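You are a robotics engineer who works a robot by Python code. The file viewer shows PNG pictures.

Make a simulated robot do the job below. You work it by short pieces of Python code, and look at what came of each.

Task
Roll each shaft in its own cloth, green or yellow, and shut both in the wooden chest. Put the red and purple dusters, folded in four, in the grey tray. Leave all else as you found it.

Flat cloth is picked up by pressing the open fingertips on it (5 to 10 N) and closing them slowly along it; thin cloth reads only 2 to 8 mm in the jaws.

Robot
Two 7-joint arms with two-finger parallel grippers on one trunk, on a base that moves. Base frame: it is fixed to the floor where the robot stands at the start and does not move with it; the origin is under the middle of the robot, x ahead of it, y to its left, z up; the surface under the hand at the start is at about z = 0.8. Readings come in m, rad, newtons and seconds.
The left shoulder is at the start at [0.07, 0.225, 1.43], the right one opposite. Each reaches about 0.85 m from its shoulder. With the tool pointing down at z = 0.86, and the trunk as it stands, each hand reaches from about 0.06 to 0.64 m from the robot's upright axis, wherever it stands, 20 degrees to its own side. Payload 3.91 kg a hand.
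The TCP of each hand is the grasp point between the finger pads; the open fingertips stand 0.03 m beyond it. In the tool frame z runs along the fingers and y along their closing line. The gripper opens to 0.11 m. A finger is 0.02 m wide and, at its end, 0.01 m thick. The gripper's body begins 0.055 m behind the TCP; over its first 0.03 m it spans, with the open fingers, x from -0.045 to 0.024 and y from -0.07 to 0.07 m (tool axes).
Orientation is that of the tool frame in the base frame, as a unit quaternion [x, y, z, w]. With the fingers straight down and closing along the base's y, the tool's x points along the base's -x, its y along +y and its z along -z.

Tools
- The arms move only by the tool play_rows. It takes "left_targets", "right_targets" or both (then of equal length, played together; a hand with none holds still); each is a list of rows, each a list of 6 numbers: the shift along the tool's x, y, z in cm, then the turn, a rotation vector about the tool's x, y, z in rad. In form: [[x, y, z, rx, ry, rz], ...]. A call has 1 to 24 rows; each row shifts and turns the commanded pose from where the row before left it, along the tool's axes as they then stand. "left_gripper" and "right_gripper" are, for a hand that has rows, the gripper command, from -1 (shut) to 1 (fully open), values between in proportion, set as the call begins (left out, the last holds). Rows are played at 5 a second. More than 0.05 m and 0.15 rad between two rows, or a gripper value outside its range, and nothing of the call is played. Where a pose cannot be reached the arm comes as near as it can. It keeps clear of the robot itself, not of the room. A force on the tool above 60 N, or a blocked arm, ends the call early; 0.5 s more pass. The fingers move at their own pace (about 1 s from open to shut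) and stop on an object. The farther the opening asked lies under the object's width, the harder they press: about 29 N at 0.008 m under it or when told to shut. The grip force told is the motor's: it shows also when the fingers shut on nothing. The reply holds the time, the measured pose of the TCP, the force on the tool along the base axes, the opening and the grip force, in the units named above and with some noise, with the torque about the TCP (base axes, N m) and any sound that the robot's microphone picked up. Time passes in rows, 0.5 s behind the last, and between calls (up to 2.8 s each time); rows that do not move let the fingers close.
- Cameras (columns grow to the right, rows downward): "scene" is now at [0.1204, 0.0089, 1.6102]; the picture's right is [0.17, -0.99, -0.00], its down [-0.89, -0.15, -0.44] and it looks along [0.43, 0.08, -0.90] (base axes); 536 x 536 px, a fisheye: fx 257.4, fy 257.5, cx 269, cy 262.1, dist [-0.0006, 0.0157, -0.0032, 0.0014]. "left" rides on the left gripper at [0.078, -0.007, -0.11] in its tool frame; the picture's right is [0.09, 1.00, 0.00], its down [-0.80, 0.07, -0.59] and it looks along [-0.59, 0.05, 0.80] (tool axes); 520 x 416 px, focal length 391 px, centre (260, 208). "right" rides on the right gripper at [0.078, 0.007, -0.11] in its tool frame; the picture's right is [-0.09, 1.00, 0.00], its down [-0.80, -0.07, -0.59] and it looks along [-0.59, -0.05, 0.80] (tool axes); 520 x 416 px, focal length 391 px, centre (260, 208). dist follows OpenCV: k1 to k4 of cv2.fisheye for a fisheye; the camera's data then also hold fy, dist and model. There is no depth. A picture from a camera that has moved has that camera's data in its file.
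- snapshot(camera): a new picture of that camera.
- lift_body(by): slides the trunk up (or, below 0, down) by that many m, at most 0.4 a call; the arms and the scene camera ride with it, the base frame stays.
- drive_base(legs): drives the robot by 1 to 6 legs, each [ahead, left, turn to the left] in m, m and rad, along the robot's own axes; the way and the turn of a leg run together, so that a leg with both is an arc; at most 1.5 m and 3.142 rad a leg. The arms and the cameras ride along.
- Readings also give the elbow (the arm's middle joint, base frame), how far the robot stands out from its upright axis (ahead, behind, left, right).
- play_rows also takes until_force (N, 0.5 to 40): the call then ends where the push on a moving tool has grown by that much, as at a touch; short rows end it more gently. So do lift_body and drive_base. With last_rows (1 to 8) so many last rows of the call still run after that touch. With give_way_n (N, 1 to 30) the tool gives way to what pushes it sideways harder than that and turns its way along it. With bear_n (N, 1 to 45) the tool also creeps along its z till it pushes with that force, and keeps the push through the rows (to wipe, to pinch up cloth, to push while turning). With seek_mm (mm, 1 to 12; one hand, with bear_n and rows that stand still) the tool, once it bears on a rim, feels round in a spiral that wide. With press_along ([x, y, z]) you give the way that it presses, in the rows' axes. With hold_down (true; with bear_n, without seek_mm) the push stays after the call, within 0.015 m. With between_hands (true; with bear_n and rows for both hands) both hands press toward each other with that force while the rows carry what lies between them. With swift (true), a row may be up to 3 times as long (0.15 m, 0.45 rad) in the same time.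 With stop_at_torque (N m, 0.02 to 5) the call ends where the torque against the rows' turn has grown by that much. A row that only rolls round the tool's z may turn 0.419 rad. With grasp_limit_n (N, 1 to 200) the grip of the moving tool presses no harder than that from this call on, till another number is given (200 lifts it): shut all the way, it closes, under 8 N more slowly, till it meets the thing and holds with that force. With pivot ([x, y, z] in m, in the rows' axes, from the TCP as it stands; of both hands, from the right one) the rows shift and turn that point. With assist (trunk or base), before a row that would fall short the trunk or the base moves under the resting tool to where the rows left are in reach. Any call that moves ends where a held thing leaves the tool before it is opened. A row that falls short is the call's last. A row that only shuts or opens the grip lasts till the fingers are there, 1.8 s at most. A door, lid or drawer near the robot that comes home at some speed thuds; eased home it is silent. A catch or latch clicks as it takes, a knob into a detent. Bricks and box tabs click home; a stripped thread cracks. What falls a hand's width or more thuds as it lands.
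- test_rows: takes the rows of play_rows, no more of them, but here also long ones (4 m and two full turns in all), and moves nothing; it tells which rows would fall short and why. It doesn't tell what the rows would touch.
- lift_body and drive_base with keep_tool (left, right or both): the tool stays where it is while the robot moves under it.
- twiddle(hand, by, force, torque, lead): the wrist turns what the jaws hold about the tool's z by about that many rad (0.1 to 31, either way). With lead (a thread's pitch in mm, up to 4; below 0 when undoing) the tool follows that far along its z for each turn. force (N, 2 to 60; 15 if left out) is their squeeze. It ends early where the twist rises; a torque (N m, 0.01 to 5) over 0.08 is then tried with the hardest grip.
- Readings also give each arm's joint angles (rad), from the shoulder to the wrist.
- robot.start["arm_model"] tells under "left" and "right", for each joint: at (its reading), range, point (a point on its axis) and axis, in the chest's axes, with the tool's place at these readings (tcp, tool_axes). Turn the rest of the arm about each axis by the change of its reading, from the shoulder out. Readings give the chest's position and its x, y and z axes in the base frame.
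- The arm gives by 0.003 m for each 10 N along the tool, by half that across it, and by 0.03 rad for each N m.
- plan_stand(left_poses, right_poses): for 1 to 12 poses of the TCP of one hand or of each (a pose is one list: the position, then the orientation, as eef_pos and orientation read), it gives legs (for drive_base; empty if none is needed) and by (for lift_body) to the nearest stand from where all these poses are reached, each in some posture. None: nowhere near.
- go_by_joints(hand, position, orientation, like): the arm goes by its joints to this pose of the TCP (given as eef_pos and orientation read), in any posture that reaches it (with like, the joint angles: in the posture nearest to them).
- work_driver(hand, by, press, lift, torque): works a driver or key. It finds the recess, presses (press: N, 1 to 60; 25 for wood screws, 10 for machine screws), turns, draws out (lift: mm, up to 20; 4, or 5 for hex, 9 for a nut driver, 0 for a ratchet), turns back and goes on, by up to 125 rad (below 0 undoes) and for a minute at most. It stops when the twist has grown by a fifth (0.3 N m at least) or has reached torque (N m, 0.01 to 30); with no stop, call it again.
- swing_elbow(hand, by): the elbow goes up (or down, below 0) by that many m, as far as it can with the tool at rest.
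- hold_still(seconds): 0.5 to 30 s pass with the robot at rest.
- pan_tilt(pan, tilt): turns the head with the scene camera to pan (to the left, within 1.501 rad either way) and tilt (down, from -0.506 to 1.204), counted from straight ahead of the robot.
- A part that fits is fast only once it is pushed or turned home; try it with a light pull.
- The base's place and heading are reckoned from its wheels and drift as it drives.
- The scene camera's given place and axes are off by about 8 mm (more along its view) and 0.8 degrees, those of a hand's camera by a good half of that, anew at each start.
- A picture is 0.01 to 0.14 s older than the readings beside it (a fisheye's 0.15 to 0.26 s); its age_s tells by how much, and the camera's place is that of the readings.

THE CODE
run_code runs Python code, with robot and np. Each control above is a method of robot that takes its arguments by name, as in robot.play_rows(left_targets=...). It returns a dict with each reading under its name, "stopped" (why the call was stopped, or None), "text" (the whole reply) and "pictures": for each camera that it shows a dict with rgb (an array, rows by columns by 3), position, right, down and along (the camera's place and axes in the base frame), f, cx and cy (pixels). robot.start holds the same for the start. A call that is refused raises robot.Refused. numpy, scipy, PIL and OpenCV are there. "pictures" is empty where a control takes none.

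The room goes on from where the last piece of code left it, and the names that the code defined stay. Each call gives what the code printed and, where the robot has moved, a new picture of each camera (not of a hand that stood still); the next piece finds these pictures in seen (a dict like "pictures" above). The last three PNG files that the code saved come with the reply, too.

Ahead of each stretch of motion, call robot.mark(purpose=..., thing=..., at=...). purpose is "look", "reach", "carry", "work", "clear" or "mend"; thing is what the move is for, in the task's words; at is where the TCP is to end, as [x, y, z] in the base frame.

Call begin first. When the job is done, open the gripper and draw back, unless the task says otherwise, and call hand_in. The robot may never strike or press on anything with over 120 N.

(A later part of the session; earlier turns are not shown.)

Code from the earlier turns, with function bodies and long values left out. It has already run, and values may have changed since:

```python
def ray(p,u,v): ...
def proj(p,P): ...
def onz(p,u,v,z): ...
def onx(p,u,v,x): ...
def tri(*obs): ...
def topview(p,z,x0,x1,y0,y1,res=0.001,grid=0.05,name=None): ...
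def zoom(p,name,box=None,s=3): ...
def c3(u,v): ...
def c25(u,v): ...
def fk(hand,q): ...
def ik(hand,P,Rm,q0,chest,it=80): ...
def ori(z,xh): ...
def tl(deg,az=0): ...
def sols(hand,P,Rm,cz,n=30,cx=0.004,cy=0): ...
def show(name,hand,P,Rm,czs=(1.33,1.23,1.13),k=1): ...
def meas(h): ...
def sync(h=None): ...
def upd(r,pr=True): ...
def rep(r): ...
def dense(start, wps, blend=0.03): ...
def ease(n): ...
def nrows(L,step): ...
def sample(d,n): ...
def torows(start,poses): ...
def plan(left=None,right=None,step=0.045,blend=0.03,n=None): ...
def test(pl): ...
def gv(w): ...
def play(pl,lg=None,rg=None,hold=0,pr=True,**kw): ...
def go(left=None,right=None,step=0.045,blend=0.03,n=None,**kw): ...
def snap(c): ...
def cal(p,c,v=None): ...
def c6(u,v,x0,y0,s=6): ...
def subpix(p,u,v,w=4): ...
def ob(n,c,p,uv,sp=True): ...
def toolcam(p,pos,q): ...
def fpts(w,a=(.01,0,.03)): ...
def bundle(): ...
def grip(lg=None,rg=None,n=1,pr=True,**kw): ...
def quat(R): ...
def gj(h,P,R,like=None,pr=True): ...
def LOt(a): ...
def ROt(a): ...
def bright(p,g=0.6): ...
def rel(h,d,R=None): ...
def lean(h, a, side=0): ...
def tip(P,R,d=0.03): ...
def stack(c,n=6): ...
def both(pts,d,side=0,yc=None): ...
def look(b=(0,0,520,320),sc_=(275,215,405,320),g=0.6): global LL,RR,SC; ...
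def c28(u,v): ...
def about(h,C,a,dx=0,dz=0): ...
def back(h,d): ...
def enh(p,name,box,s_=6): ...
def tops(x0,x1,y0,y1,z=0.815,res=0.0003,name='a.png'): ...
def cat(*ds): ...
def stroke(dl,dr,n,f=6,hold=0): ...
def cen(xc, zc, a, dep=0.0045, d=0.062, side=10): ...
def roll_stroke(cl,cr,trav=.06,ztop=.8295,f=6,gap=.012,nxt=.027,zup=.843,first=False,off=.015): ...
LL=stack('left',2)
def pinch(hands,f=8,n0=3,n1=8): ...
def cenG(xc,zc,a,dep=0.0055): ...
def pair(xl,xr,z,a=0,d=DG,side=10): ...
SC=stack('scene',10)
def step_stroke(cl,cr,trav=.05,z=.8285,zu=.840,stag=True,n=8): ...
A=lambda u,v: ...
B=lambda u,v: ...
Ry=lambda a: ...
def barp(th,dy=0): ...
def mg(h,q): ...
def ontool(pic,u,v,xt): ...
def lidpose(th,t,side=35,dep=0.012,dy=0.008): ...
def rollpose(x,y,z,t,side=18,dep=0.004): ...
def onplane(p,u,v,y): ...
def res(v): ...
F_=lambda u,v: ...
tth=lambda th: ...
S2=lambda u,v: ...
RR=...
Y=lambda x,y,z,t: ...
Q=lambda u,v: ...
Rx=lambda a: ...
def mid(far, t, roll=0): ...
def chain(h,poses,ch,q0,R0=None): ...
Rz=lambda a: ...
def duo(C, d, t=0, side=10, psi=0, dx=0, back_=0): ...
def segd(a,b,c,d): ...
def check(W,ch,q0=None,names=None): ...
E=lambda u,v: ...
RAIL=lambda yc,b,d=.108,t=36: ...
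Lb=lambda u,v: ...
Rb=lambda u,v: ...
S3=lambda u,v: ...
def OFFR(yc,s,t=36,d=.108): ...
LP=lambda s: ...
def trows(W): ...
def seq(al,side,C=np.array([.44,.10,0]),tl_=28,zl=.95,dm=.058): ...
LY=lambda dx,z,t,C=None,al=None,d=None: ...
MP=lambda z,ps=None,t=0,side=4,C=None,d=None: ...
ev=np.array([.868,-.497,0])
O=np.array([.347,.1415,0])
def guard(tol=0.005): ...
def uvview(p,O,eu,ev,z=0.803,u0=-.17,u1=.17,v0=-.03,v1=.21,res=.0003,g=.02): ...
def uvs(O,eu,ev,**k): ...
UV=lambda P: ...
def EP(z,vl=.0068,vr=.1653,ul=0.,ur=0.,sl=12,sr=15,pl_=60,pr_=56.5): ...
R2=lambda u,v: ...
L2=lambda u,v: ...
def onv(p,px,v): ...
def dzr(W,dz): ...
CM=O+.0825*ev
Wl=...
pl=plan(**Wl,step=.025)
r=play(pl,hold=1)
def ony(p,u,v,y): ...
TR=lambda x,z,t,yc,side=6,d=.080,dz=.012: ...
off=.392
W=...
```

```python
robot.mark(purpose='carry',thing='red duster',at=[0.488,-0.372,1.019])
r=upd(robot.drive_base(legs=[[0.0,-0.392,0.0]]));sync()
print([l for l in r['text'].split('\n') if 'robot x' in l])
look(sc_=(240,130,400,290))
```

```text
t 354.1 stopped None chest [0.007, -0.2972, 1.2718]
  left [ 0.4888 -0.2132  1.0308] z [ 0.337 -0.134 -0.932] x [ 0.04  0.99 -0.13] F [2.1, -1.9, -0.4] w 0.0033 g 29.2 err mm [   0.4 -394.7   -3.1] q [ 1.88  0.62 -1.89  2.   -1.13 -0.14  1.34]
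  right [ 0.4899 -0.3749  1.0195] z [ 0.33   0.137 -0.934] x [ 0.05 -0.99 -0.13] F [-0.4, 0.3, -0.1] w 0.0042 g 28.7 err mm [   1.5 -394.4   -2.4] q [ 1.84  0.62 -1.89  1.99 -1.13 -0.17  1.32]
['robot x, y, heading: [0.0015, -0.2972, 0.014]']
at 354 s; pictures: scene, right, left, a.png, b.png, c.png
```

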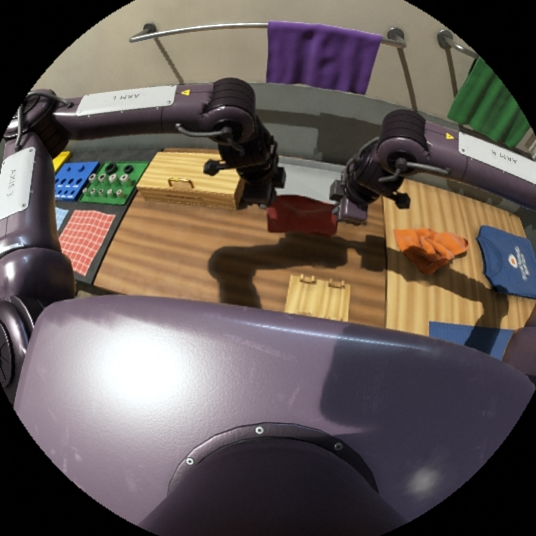

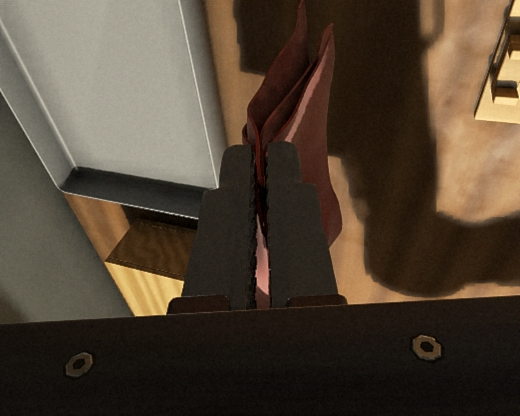

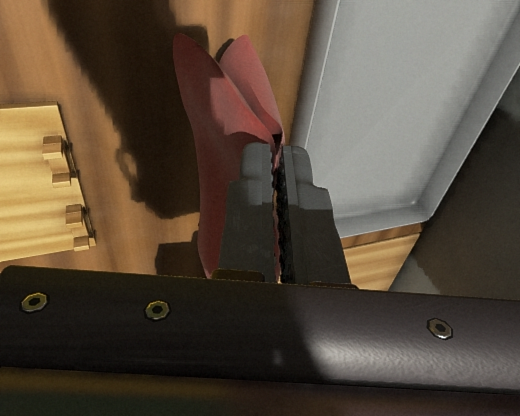

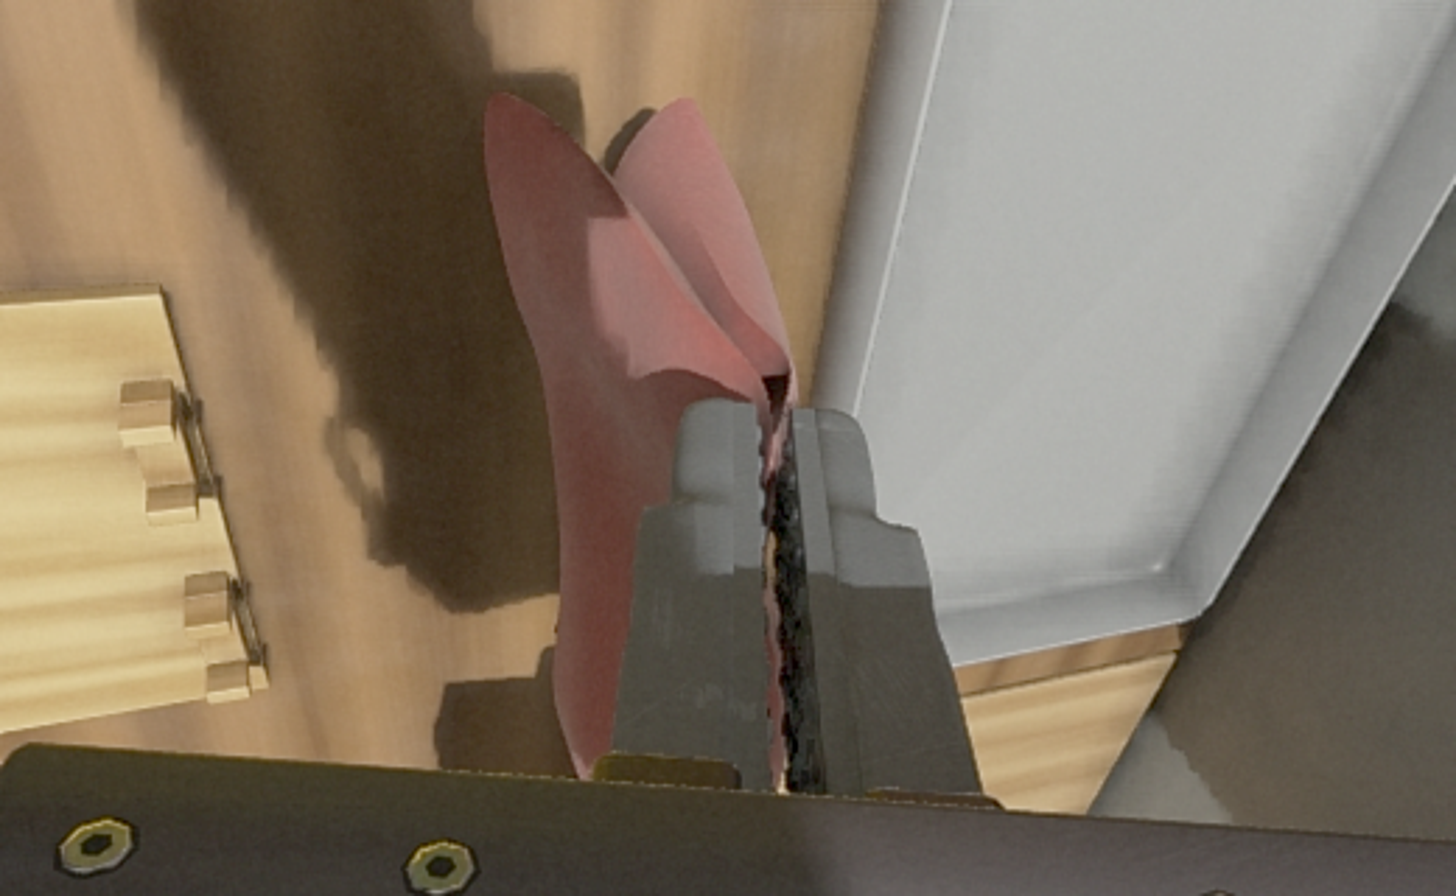

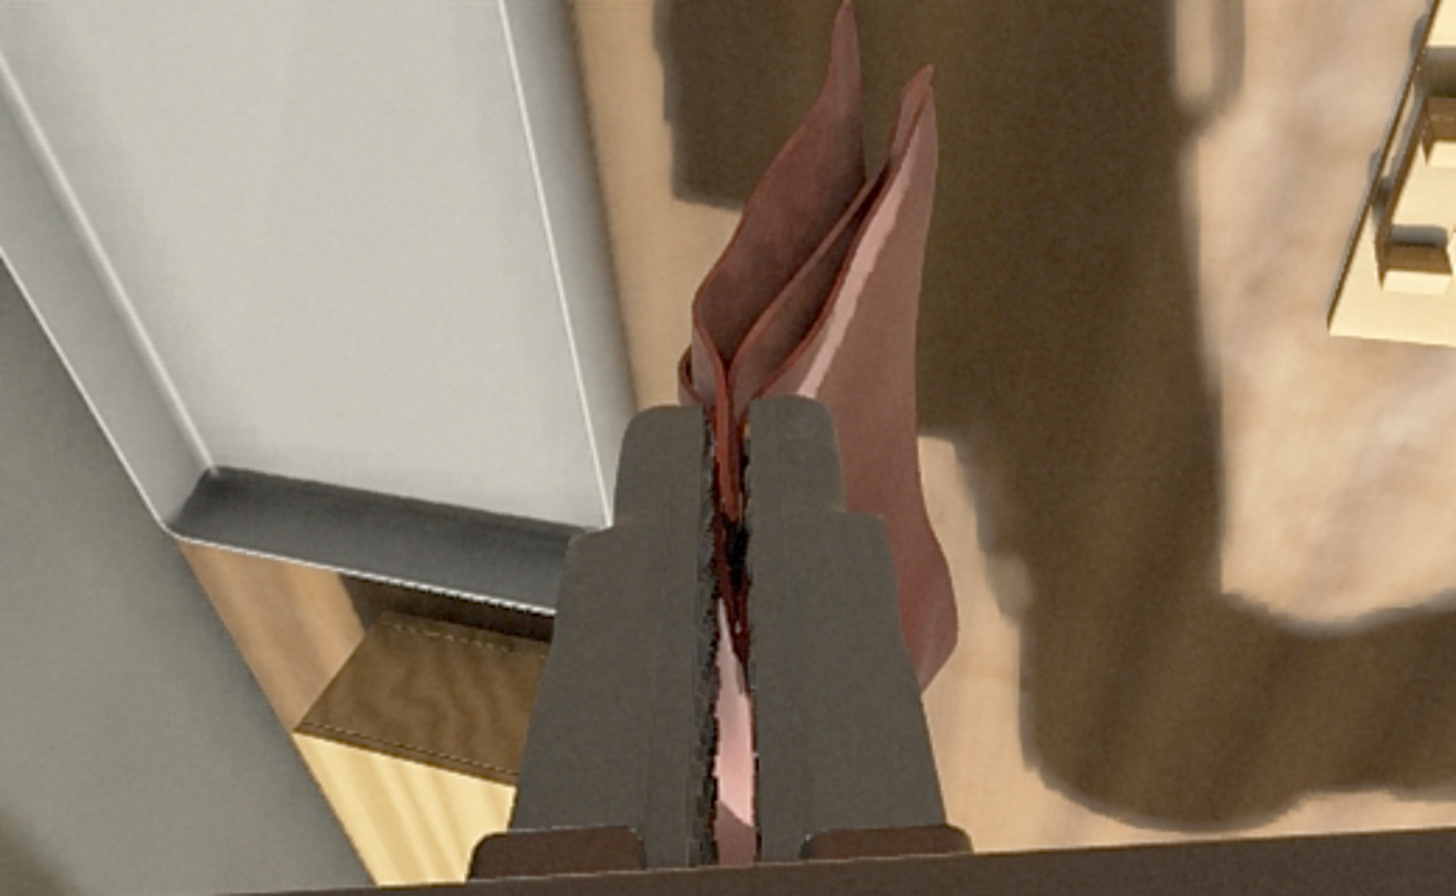

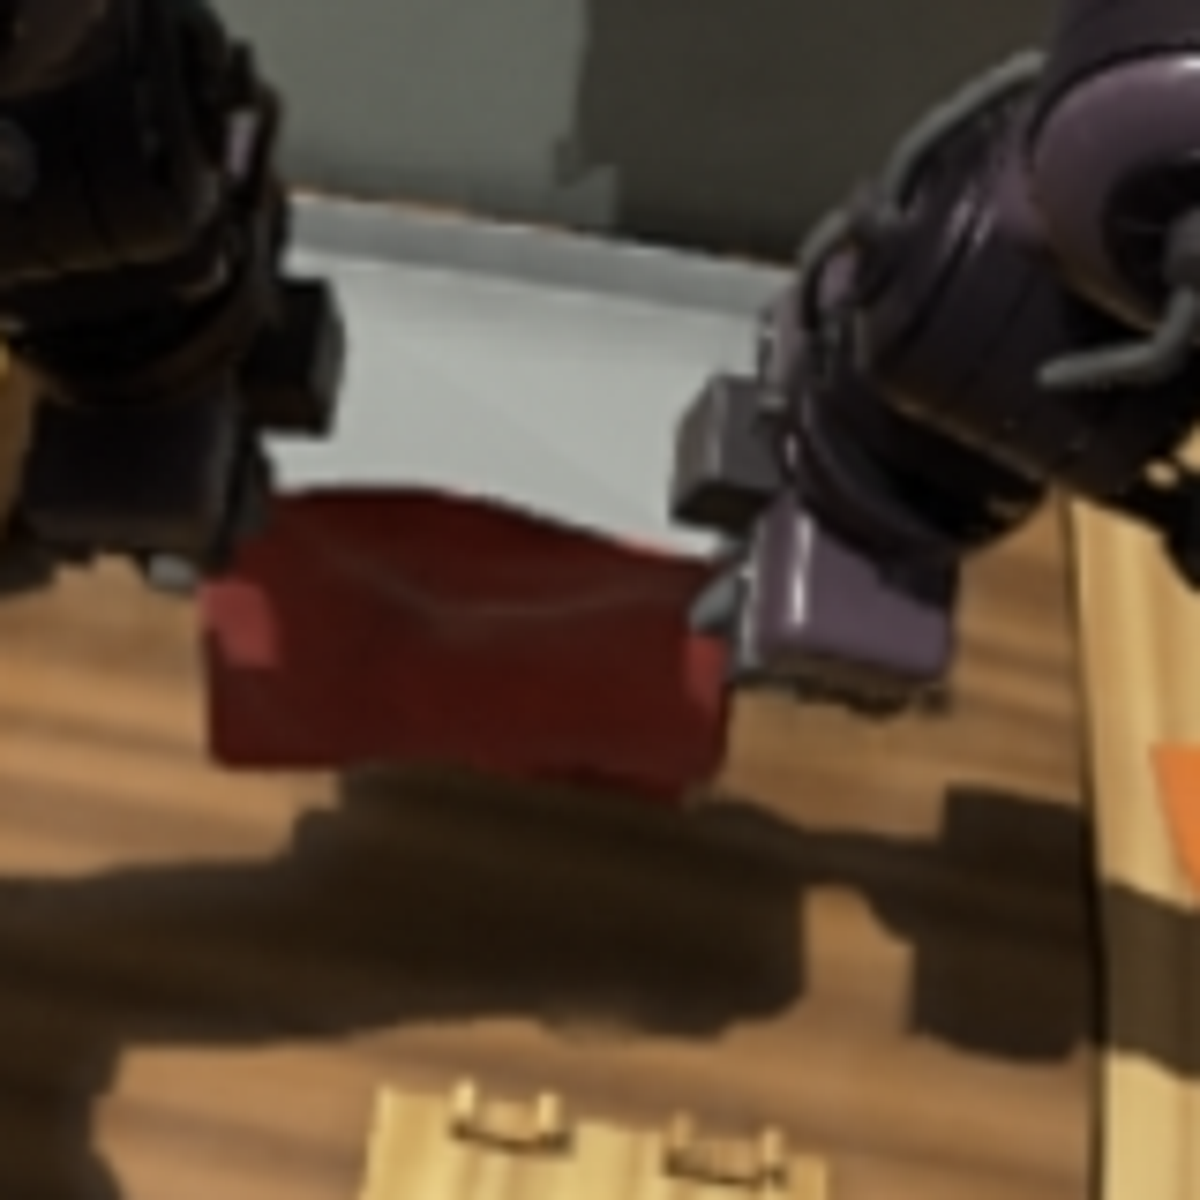

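```python
f=lambda p,px,z:np.round(onz(p,px[0]/2.8,px[1]/2.8,z),3)
print('L far-right floor corner',f(LL,(1160,568),.803),'rim',[f(LL,(1200,615),z) for z in(.83,.84,.85)])
print('L right floor edge',f(LL,(945,608),.803),'rim',[f(LL,(960,665),z) for z in(.83,.84,.85)])
print('L far floor edge',f(LL,(1456,20),.803),'rim',[f(LL,(1456,175),z) for z in(.83,.84,.85)])
print('L near rim',[f(LL,(948,0),z) for z in(.83,.84,.85)],[f(LL,(858,410),z) for z in(.83,.84,.85)],'foot',f(LL,(878,0),.8),f(LL,(815,400),.8))
print('R far-left floor corner',f(RR,(213,468),.803),'rim',[f(RR,(168,530),z) for z in(.83,.84,.85)])
print('R left floor edge',f(RR,(600,528),.803),'rim',[f(RR,(555,612),z) for z in(.83,.84,.85)])
print('R far floor',f(RR,(0,60),.803),'rim',[f(RR,(0,255),z) for z in(.83,.84,.85)])
print('R near rim',[f(RR,(500,0),z) for z in(.83,.84,.85)],'foot',f(RR,(575,0),.8))
print('R chest corner',f(RR,(297,730),.882),f(RR,(385,612),.80))
```

```text
L far-right floor corner [ 0.838 -0.493  0.803] rim [array([ 0.85 , -0.505,  0.83 ]), array([ 0.836, -0.491,  0.84 ]), array([ 0.822, -0.478,  0.85 ])]
L right floor edge [ 0.708 -0.493  0.803] rim [array([ 0.706, -0.506,  0.83 ]), array([ 0.697, -0.492,  0.84 ]), array([ 0.687, -0.479,  0.85 ])]
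L far floor edge [ 0.844 -0.22   0.803] rim [array([ 0.851, -0.266,  0.83 ]), array([ 0.837, -0.261,  0.84 ]), array([ 0.822, -0.256,  0.85 ])]
L near rim [array([ 0.616, -0.207,  0.83 ]), array([ 0.61 , -0.204,  0.84 ]), array([ 0.604, -0.201,  0.85 ])] [array([ 0.617, -0.344,  0.83 ]), array([ 0.611, -0.336,  0.84 ]), array([ 0.605, -0.328,  0.85 ])] foot [ 0.611 -0.216  0.8  ] [ 0.615 -0.36   0.8  ]
R far-left floor corner [ 0.834 -0.165  0.803] rim [array([ 0.848, -0.147,  0.83 ]), array([ 0.834, -0.159,  0.84 ]), array([ 0.819, -0.171,  0.85 ])]
R left floor edge [ 0.636 -0.169  0.803] rim [array([ 0.65 , -0.143,  0.83 ]), array([ 0.642, -0.155,  0.84 ]), array([ 0.635, -0.167,  0.85 ])]
R far floor [ 0.836 -0.347  0.803] rim [array([ 0.852, -0.285,  0.83 ]), array([ 0.838, -0.292,  0.84 ]), array([ 0.823, -0.298,  0.85 ])]
R near rim [array([ 0.616, -0.378,  0.83 ]), array([ 0.61 , -0.381,  0.84 ]), array([ 0.604, -0.385,  0.85 ])] foot [ 0.61  -0.369  0.8  ]
R chest corner [ 0.764 -0.09   0.882] [ 0.772 -0.082  0.8  ]
at 354 s; pictures: none, as the robot has not moved
```

```python
TR=lambda x,z,t,yc,side=6,d=.080,dz=.012,psi=0:dzr(duo([x,yc,z],d,t,side,psi),dz)
YR=-.386
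W1=cat(TR(.62,1.0,28,-.345,7,.079),TR(.75,.995,36,-.38),TR(.792,.968,38,YR))
W2=cat(TR(.797,.935,38,YR),TR(.77,.912,38,YR,dz=.010,psi=1),TR(.732,.875,38,YR,dz=.007,psi=2.5),TR(.698,.842,38,YR,5,dz=.003,psi=4),TR(.678,.821,38,YR,5,dz=0,psi=5))
print(trows(cat(W1,W2)))
pl=plan(**W1,step=.025);r=test(pl)
if 'every row' in r['text']:
    robot.mark(purpose='carry',thing='red duster',at=[float(x) for x in W2['right'][-1][0]])
    r=play(pl,hold=1);guard()
    look(sc_=(250,110,410,270))
```

```text
every row is in reach
test: every row is in reach
t 358.4 stopped None chest [0.0091, -0.3009, 1.2718]
  left [ 0.7768 -0.307   0.9982] z [ 0.612 -0.097 -0.785] x [ 0.06  1.   -0.08] F [0.5, -0.7, -1.2] w 0.0033 g 28.9 err mm [ 3.2 -4.1  0.7] q [ 1.57 -0.18 -2.06  0.46 -0.76  0.04  0.79]
  right [ 0.7746 -0.4708  0.9857] z [ 0.614  0.106 -0.782] x [ 0.06 -0.99 -0.09] F [-0.2, -1.5, -0.2] w 0.0042 g 28.5 err mm [ 1.  -1.7  0.2] q [ 1.62  0.39 -2.01  0.95 -0.65 -0.04  0.65]
  >> left joints allow a turn about the tool's z of: [4.189, -4.363] | right joints allow a turn about the tool's z of: [5.236, -4.014]
  !! off by 5.3 mm left - synced; 6, -4.014]
trunk travel left (down, up): [-0.767, 0.173]
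robot x, y, heading: [0.0015, -0.2977, 0.014]
stands out: [0.8, 0.26, 0.29, 0.4]
chest position: [0.0091, -0.3009, 1.2718]
chest axes: [[0.9999, 0.0103, -0.0059], [-0.0103, 0.9999, 0.0009], [0.006, -0.0009, 1.0]]
head pan, tilt: [0.173, 1.117]
at 359 s; pictures: scene, right, left, a.png, b.png, c.png
```

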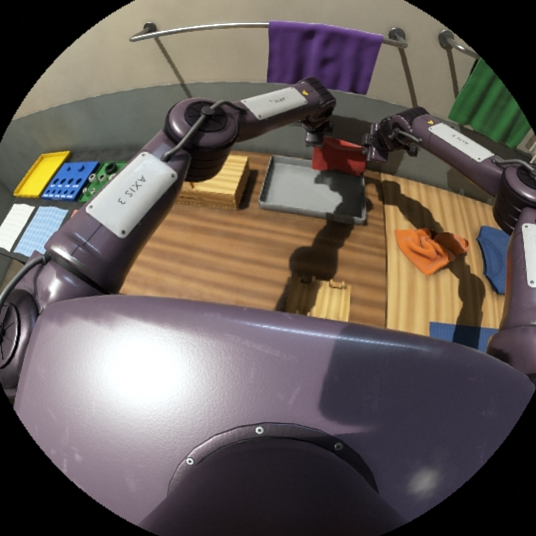

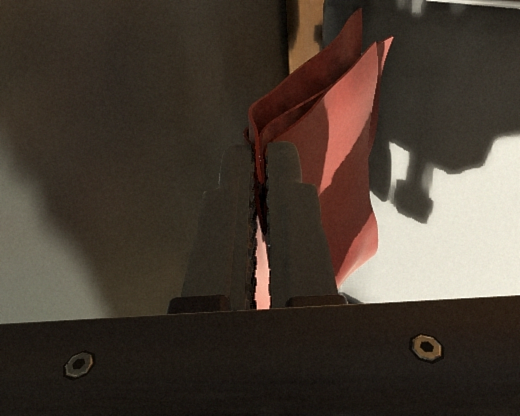

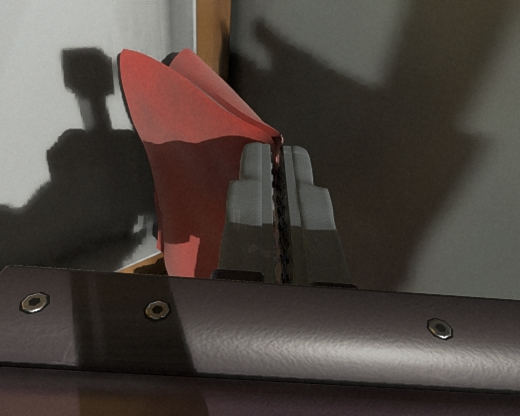

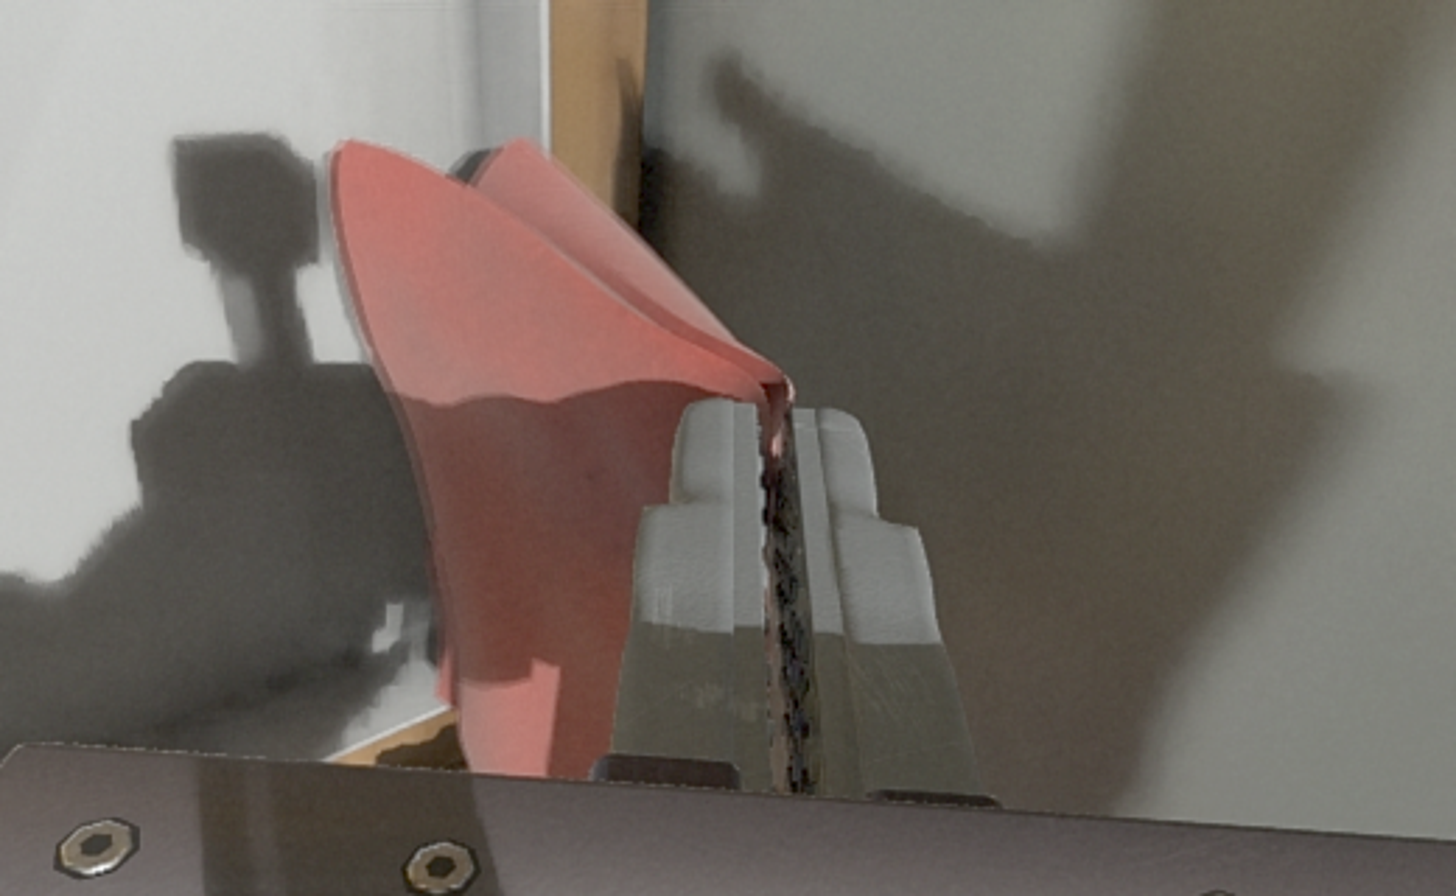

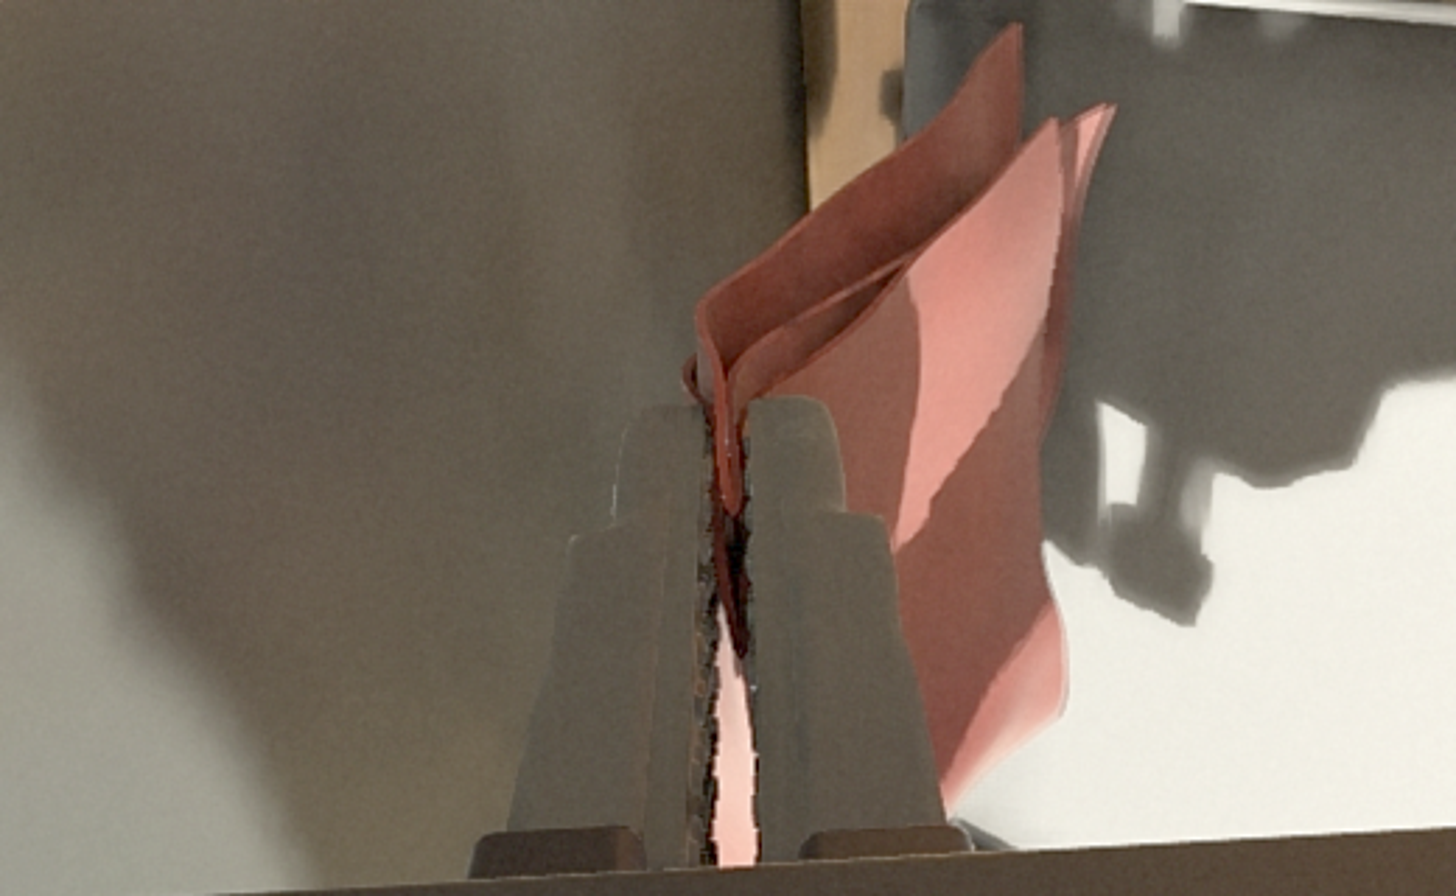

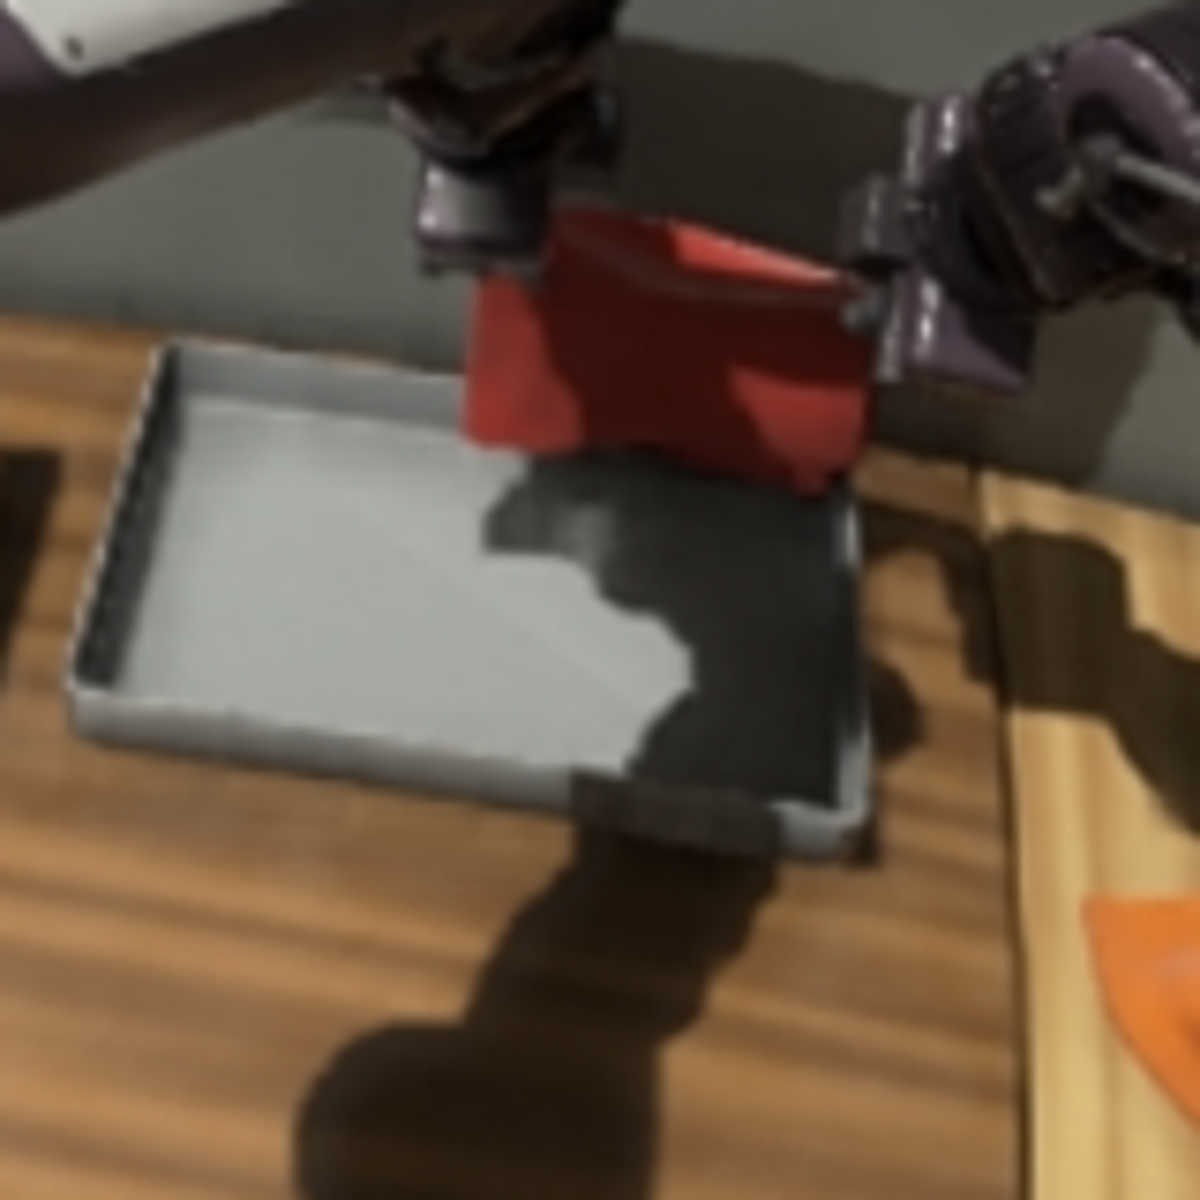

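```python
S=lambda x,y:(SC,250+x/7.5,110+y/7.5)
Lp=lambda x,y:(LL,x/2.8,y/2.8);Rp=lambda x,y:(RR,x/2.8,y/2.8)
print(tri(Lp(345,140),S(468,440)),tri(Lp(345,140),Rp(1062,715)))
print(tri(Rp(1112,105),Lp(440,700)),tri(Rp(1112,105),S(815,492)),tri(Rp(1055,118),S(865,465)),tri(Rp(1018,22),S(840,475)))
print(np.round(ony(LL,523/2.8,140/2.8,-.30),3),np.round(ony(RR,1018/2.8,22/2.8,-.478),3))
print('tray right rim',[np.round(onz(*Rp(x,y),.835),3) for x,y in[(1200,3),(1456,22)]])
```

```text
(array([ 0.7891, -0.3082,  0.8398]), [0.0006, 0.0006]) (array([ 0.7843, -0.3065,  0.8446]), [0.0031, 0.0031])
(array([ 0.7912, -0.4777,  0.8481]), [0.0012, 0.0012]) (array([ 0.7949, -0.4727,  0.839 ]), [0.0021, 0.0021]) (array([ 0.7888, -0.4853,  0.8719]), [0.0022, 0.0022]) (array([ 0.8161, -0.4858,  0.8356]), [0.0005, 0.0005])
[ 0.812 -0.3    0.875] [ 0.828 -0.478  0.81 ]
tray right rim [array([ 0.781, -0.492,  0.835]), array([ 0.741, -0.493,  0.835])]
at 359 s; pictures: none, as the robot has not moved
```

```python
YR=-.380
W2=cat(TR(.795,.935,38,YR),TR(.768,.912,38,YR,dz=.010,psi=1),TR(.730,.875,38,YR,dz=.007,psi=2.5),TR(.696,.842,38,YR,5,dz=.003,psi=4),TR(.677,.823,38,YR,5,dz=0,psi=5))
pl=plan(**W2,step=.016,blend=.015);print(len(pl['left']));r=test(pl)
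if 'every row' in r['text']:
    robot.mark(purpose='carry',thing='red duster',at=[float(x) for x in W2['right'][-1][0]])
    r=play(pl,hold=1);guard()
    look(sc_=(250,110,410,270))
```

```text
16
test: every row is in reach
t 362.8 stopped None chest [0.0082, -0.301, 1.2739]
  left [ 0.6486 -0.2986  0.8452] z [ 0.623 -0.042 -0.781] x [-0.03  1.   -0.07] F [0.4, -0.5, -1.2] w 0.0033 g 28.8 err mm [-2.9  0.7 -1.4] q [ 1.4   0.06 -2.1   1.09 -0.63 -0.48  1.06]
  right [ 0.6658 -0.4643  0.8468] z [ 0.606  0.142 -0.783] x [ 0.14 -0.99 -0.07] F [-1.0, -1.8, 0.3] w 0.0042 g 28.5 err mm [-0.1 -0.4  0.2] q [ 1.44  0.56 -2.12  1.3  -0.36 -0.31  0.61]
  >> left joints allow a turn about the tool's z of: [4.363, -4.189] | right joints allow a turn about the tool's z of: [4.712, -3.84]
at 363 s; pictures: scene, right, left, a.png, b.png, c.png
```

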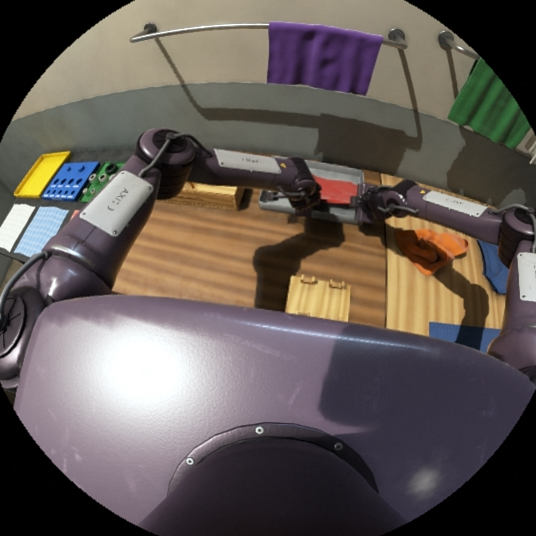

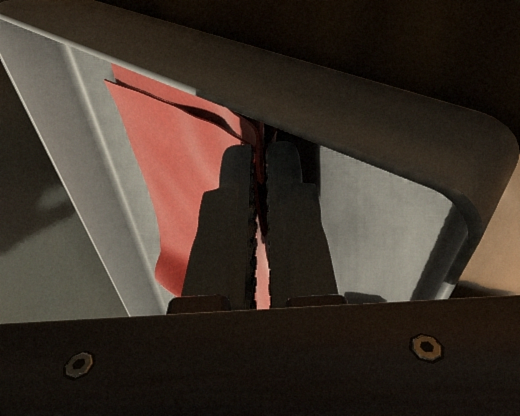

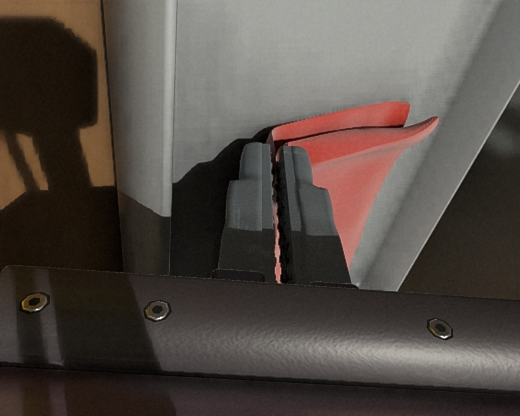

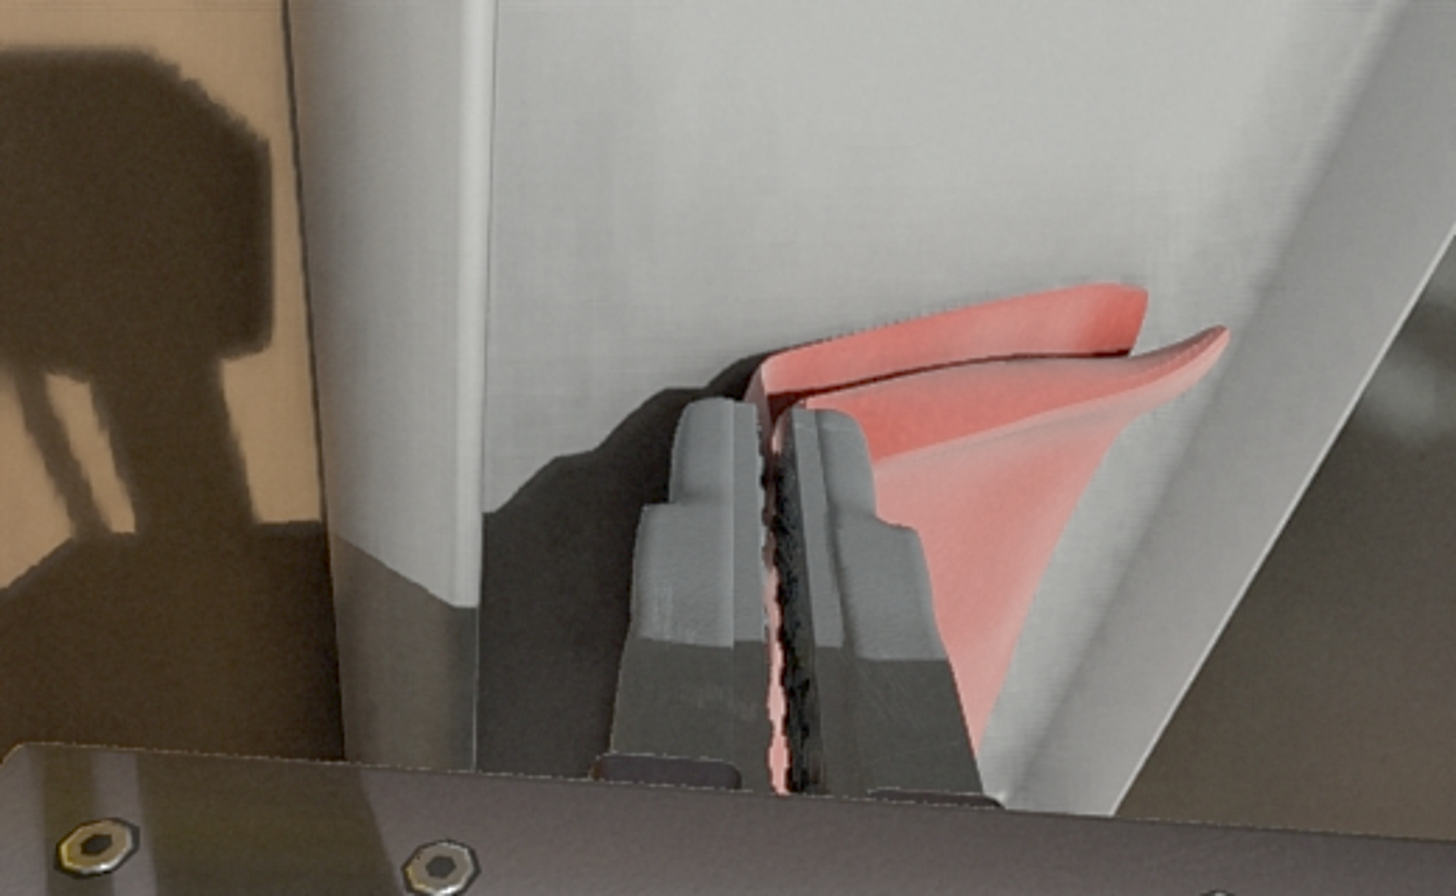

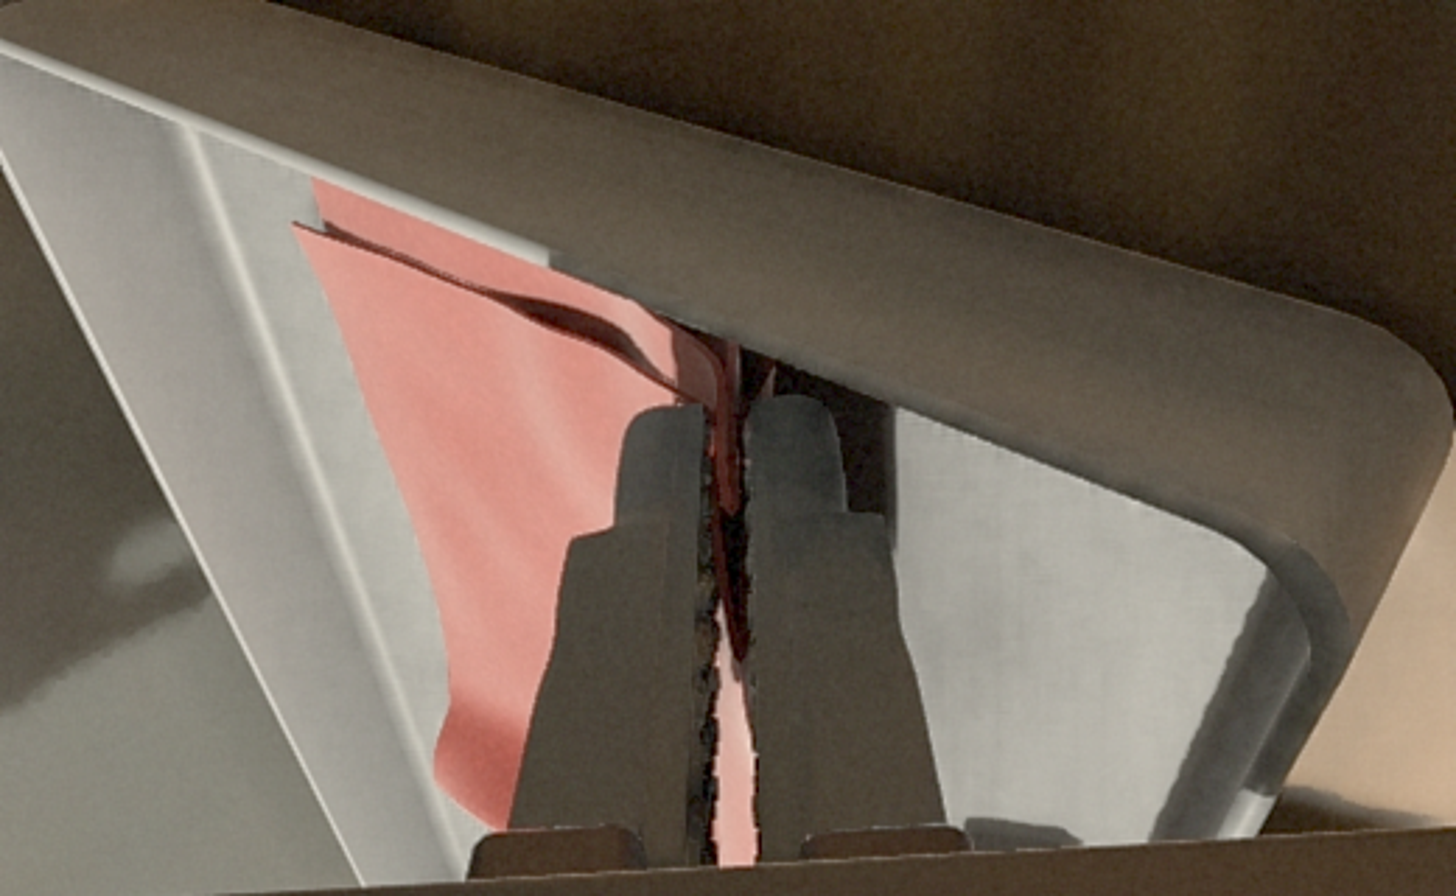

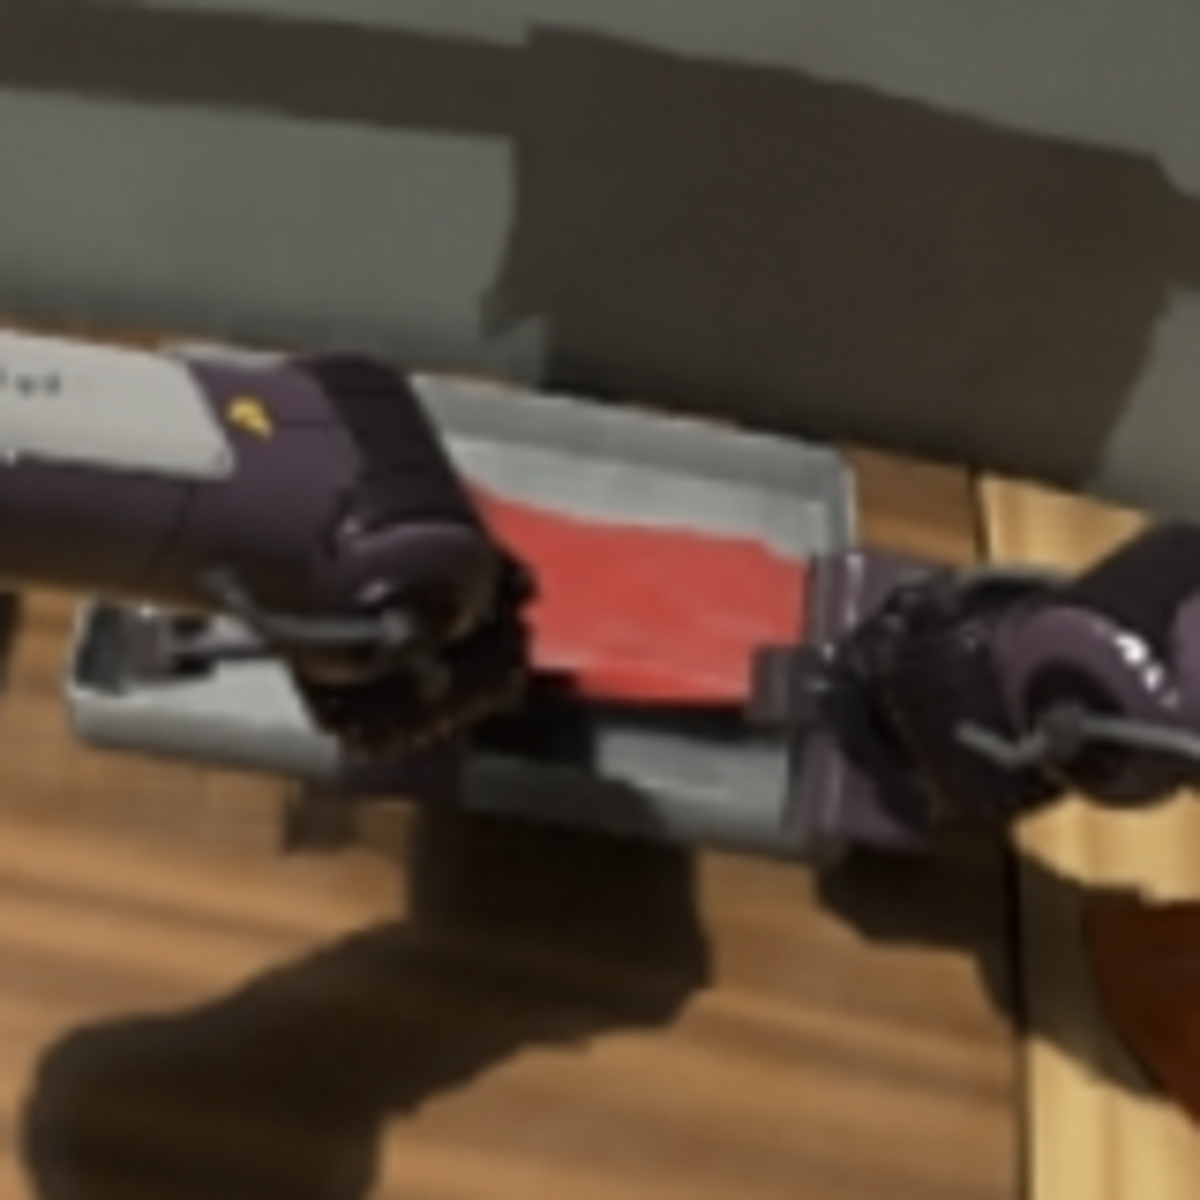

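```python
robot.mark(purpose='clear',thing='red duster',at=[float(x) for x in back('right',.085)[0]])
r=grip(lg=.019,rg=.019,n=3,pr=False,grasp_limit_n=200);guard()
pl=plan(left=[back('left',.085)],right=[back('right',.085)],step=.018)
r=play(pl,hold=1);guard()
look(sc_=(250,110,410,270))
```

```text
t 367.0 stopped None chest [0.0077, -0.301, 1.2723]
  left [ 0.5953 -0.2927  0.9125] z [ 0.622 -0.041 -0.782] x [-0.03  1.   -0.07] F [2.4, -1.0, -2.8] w 0.0192 g 0.0 err mm [-3.6  3.8 -0.8] q [ 1.56  0.21 -2.02  1.48 -0.84 -0.6   1.24]
  right [ 0.615  -0.4774  0.913 ] z [ 0.606  0.142 -0.783] x [ 0.14 -0.99 -0.07] F [-2.7, -2.0, 0.6] w 0.0192 g 0.1 err mm [ 0.4 -1.6 -0.3] q [ 1.62  0.76 -2.13  1.67 -0.48 -0.41  0.66]
  >> left joints allow a turn about the tool's z of: [4.712, -4.538] | right joints allow a turn about the tool's z of: [4.712, -3.84]
  !! off by 5.3 mm left - synced; 712, -3.84]
trunk travel left (down, up): [-0.767, 0.173]
robot x, y, heading: [0.0015, -0.2977, 0.014]
stands out: [0.65, 0.26, 0.34, 0.5]
chest position: [0.0077, -0.301, 1.2723]
chest axes: [[0.9999, 0.0103, -0.0049], [-0.0103, 0.9999, 0.001], [0.0049, -0.001, 1.0]]
head pan, tilt: [0.173, 1.117]
at 367 s; pictures: scene, right, left, a.png, b.png, c.png
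```

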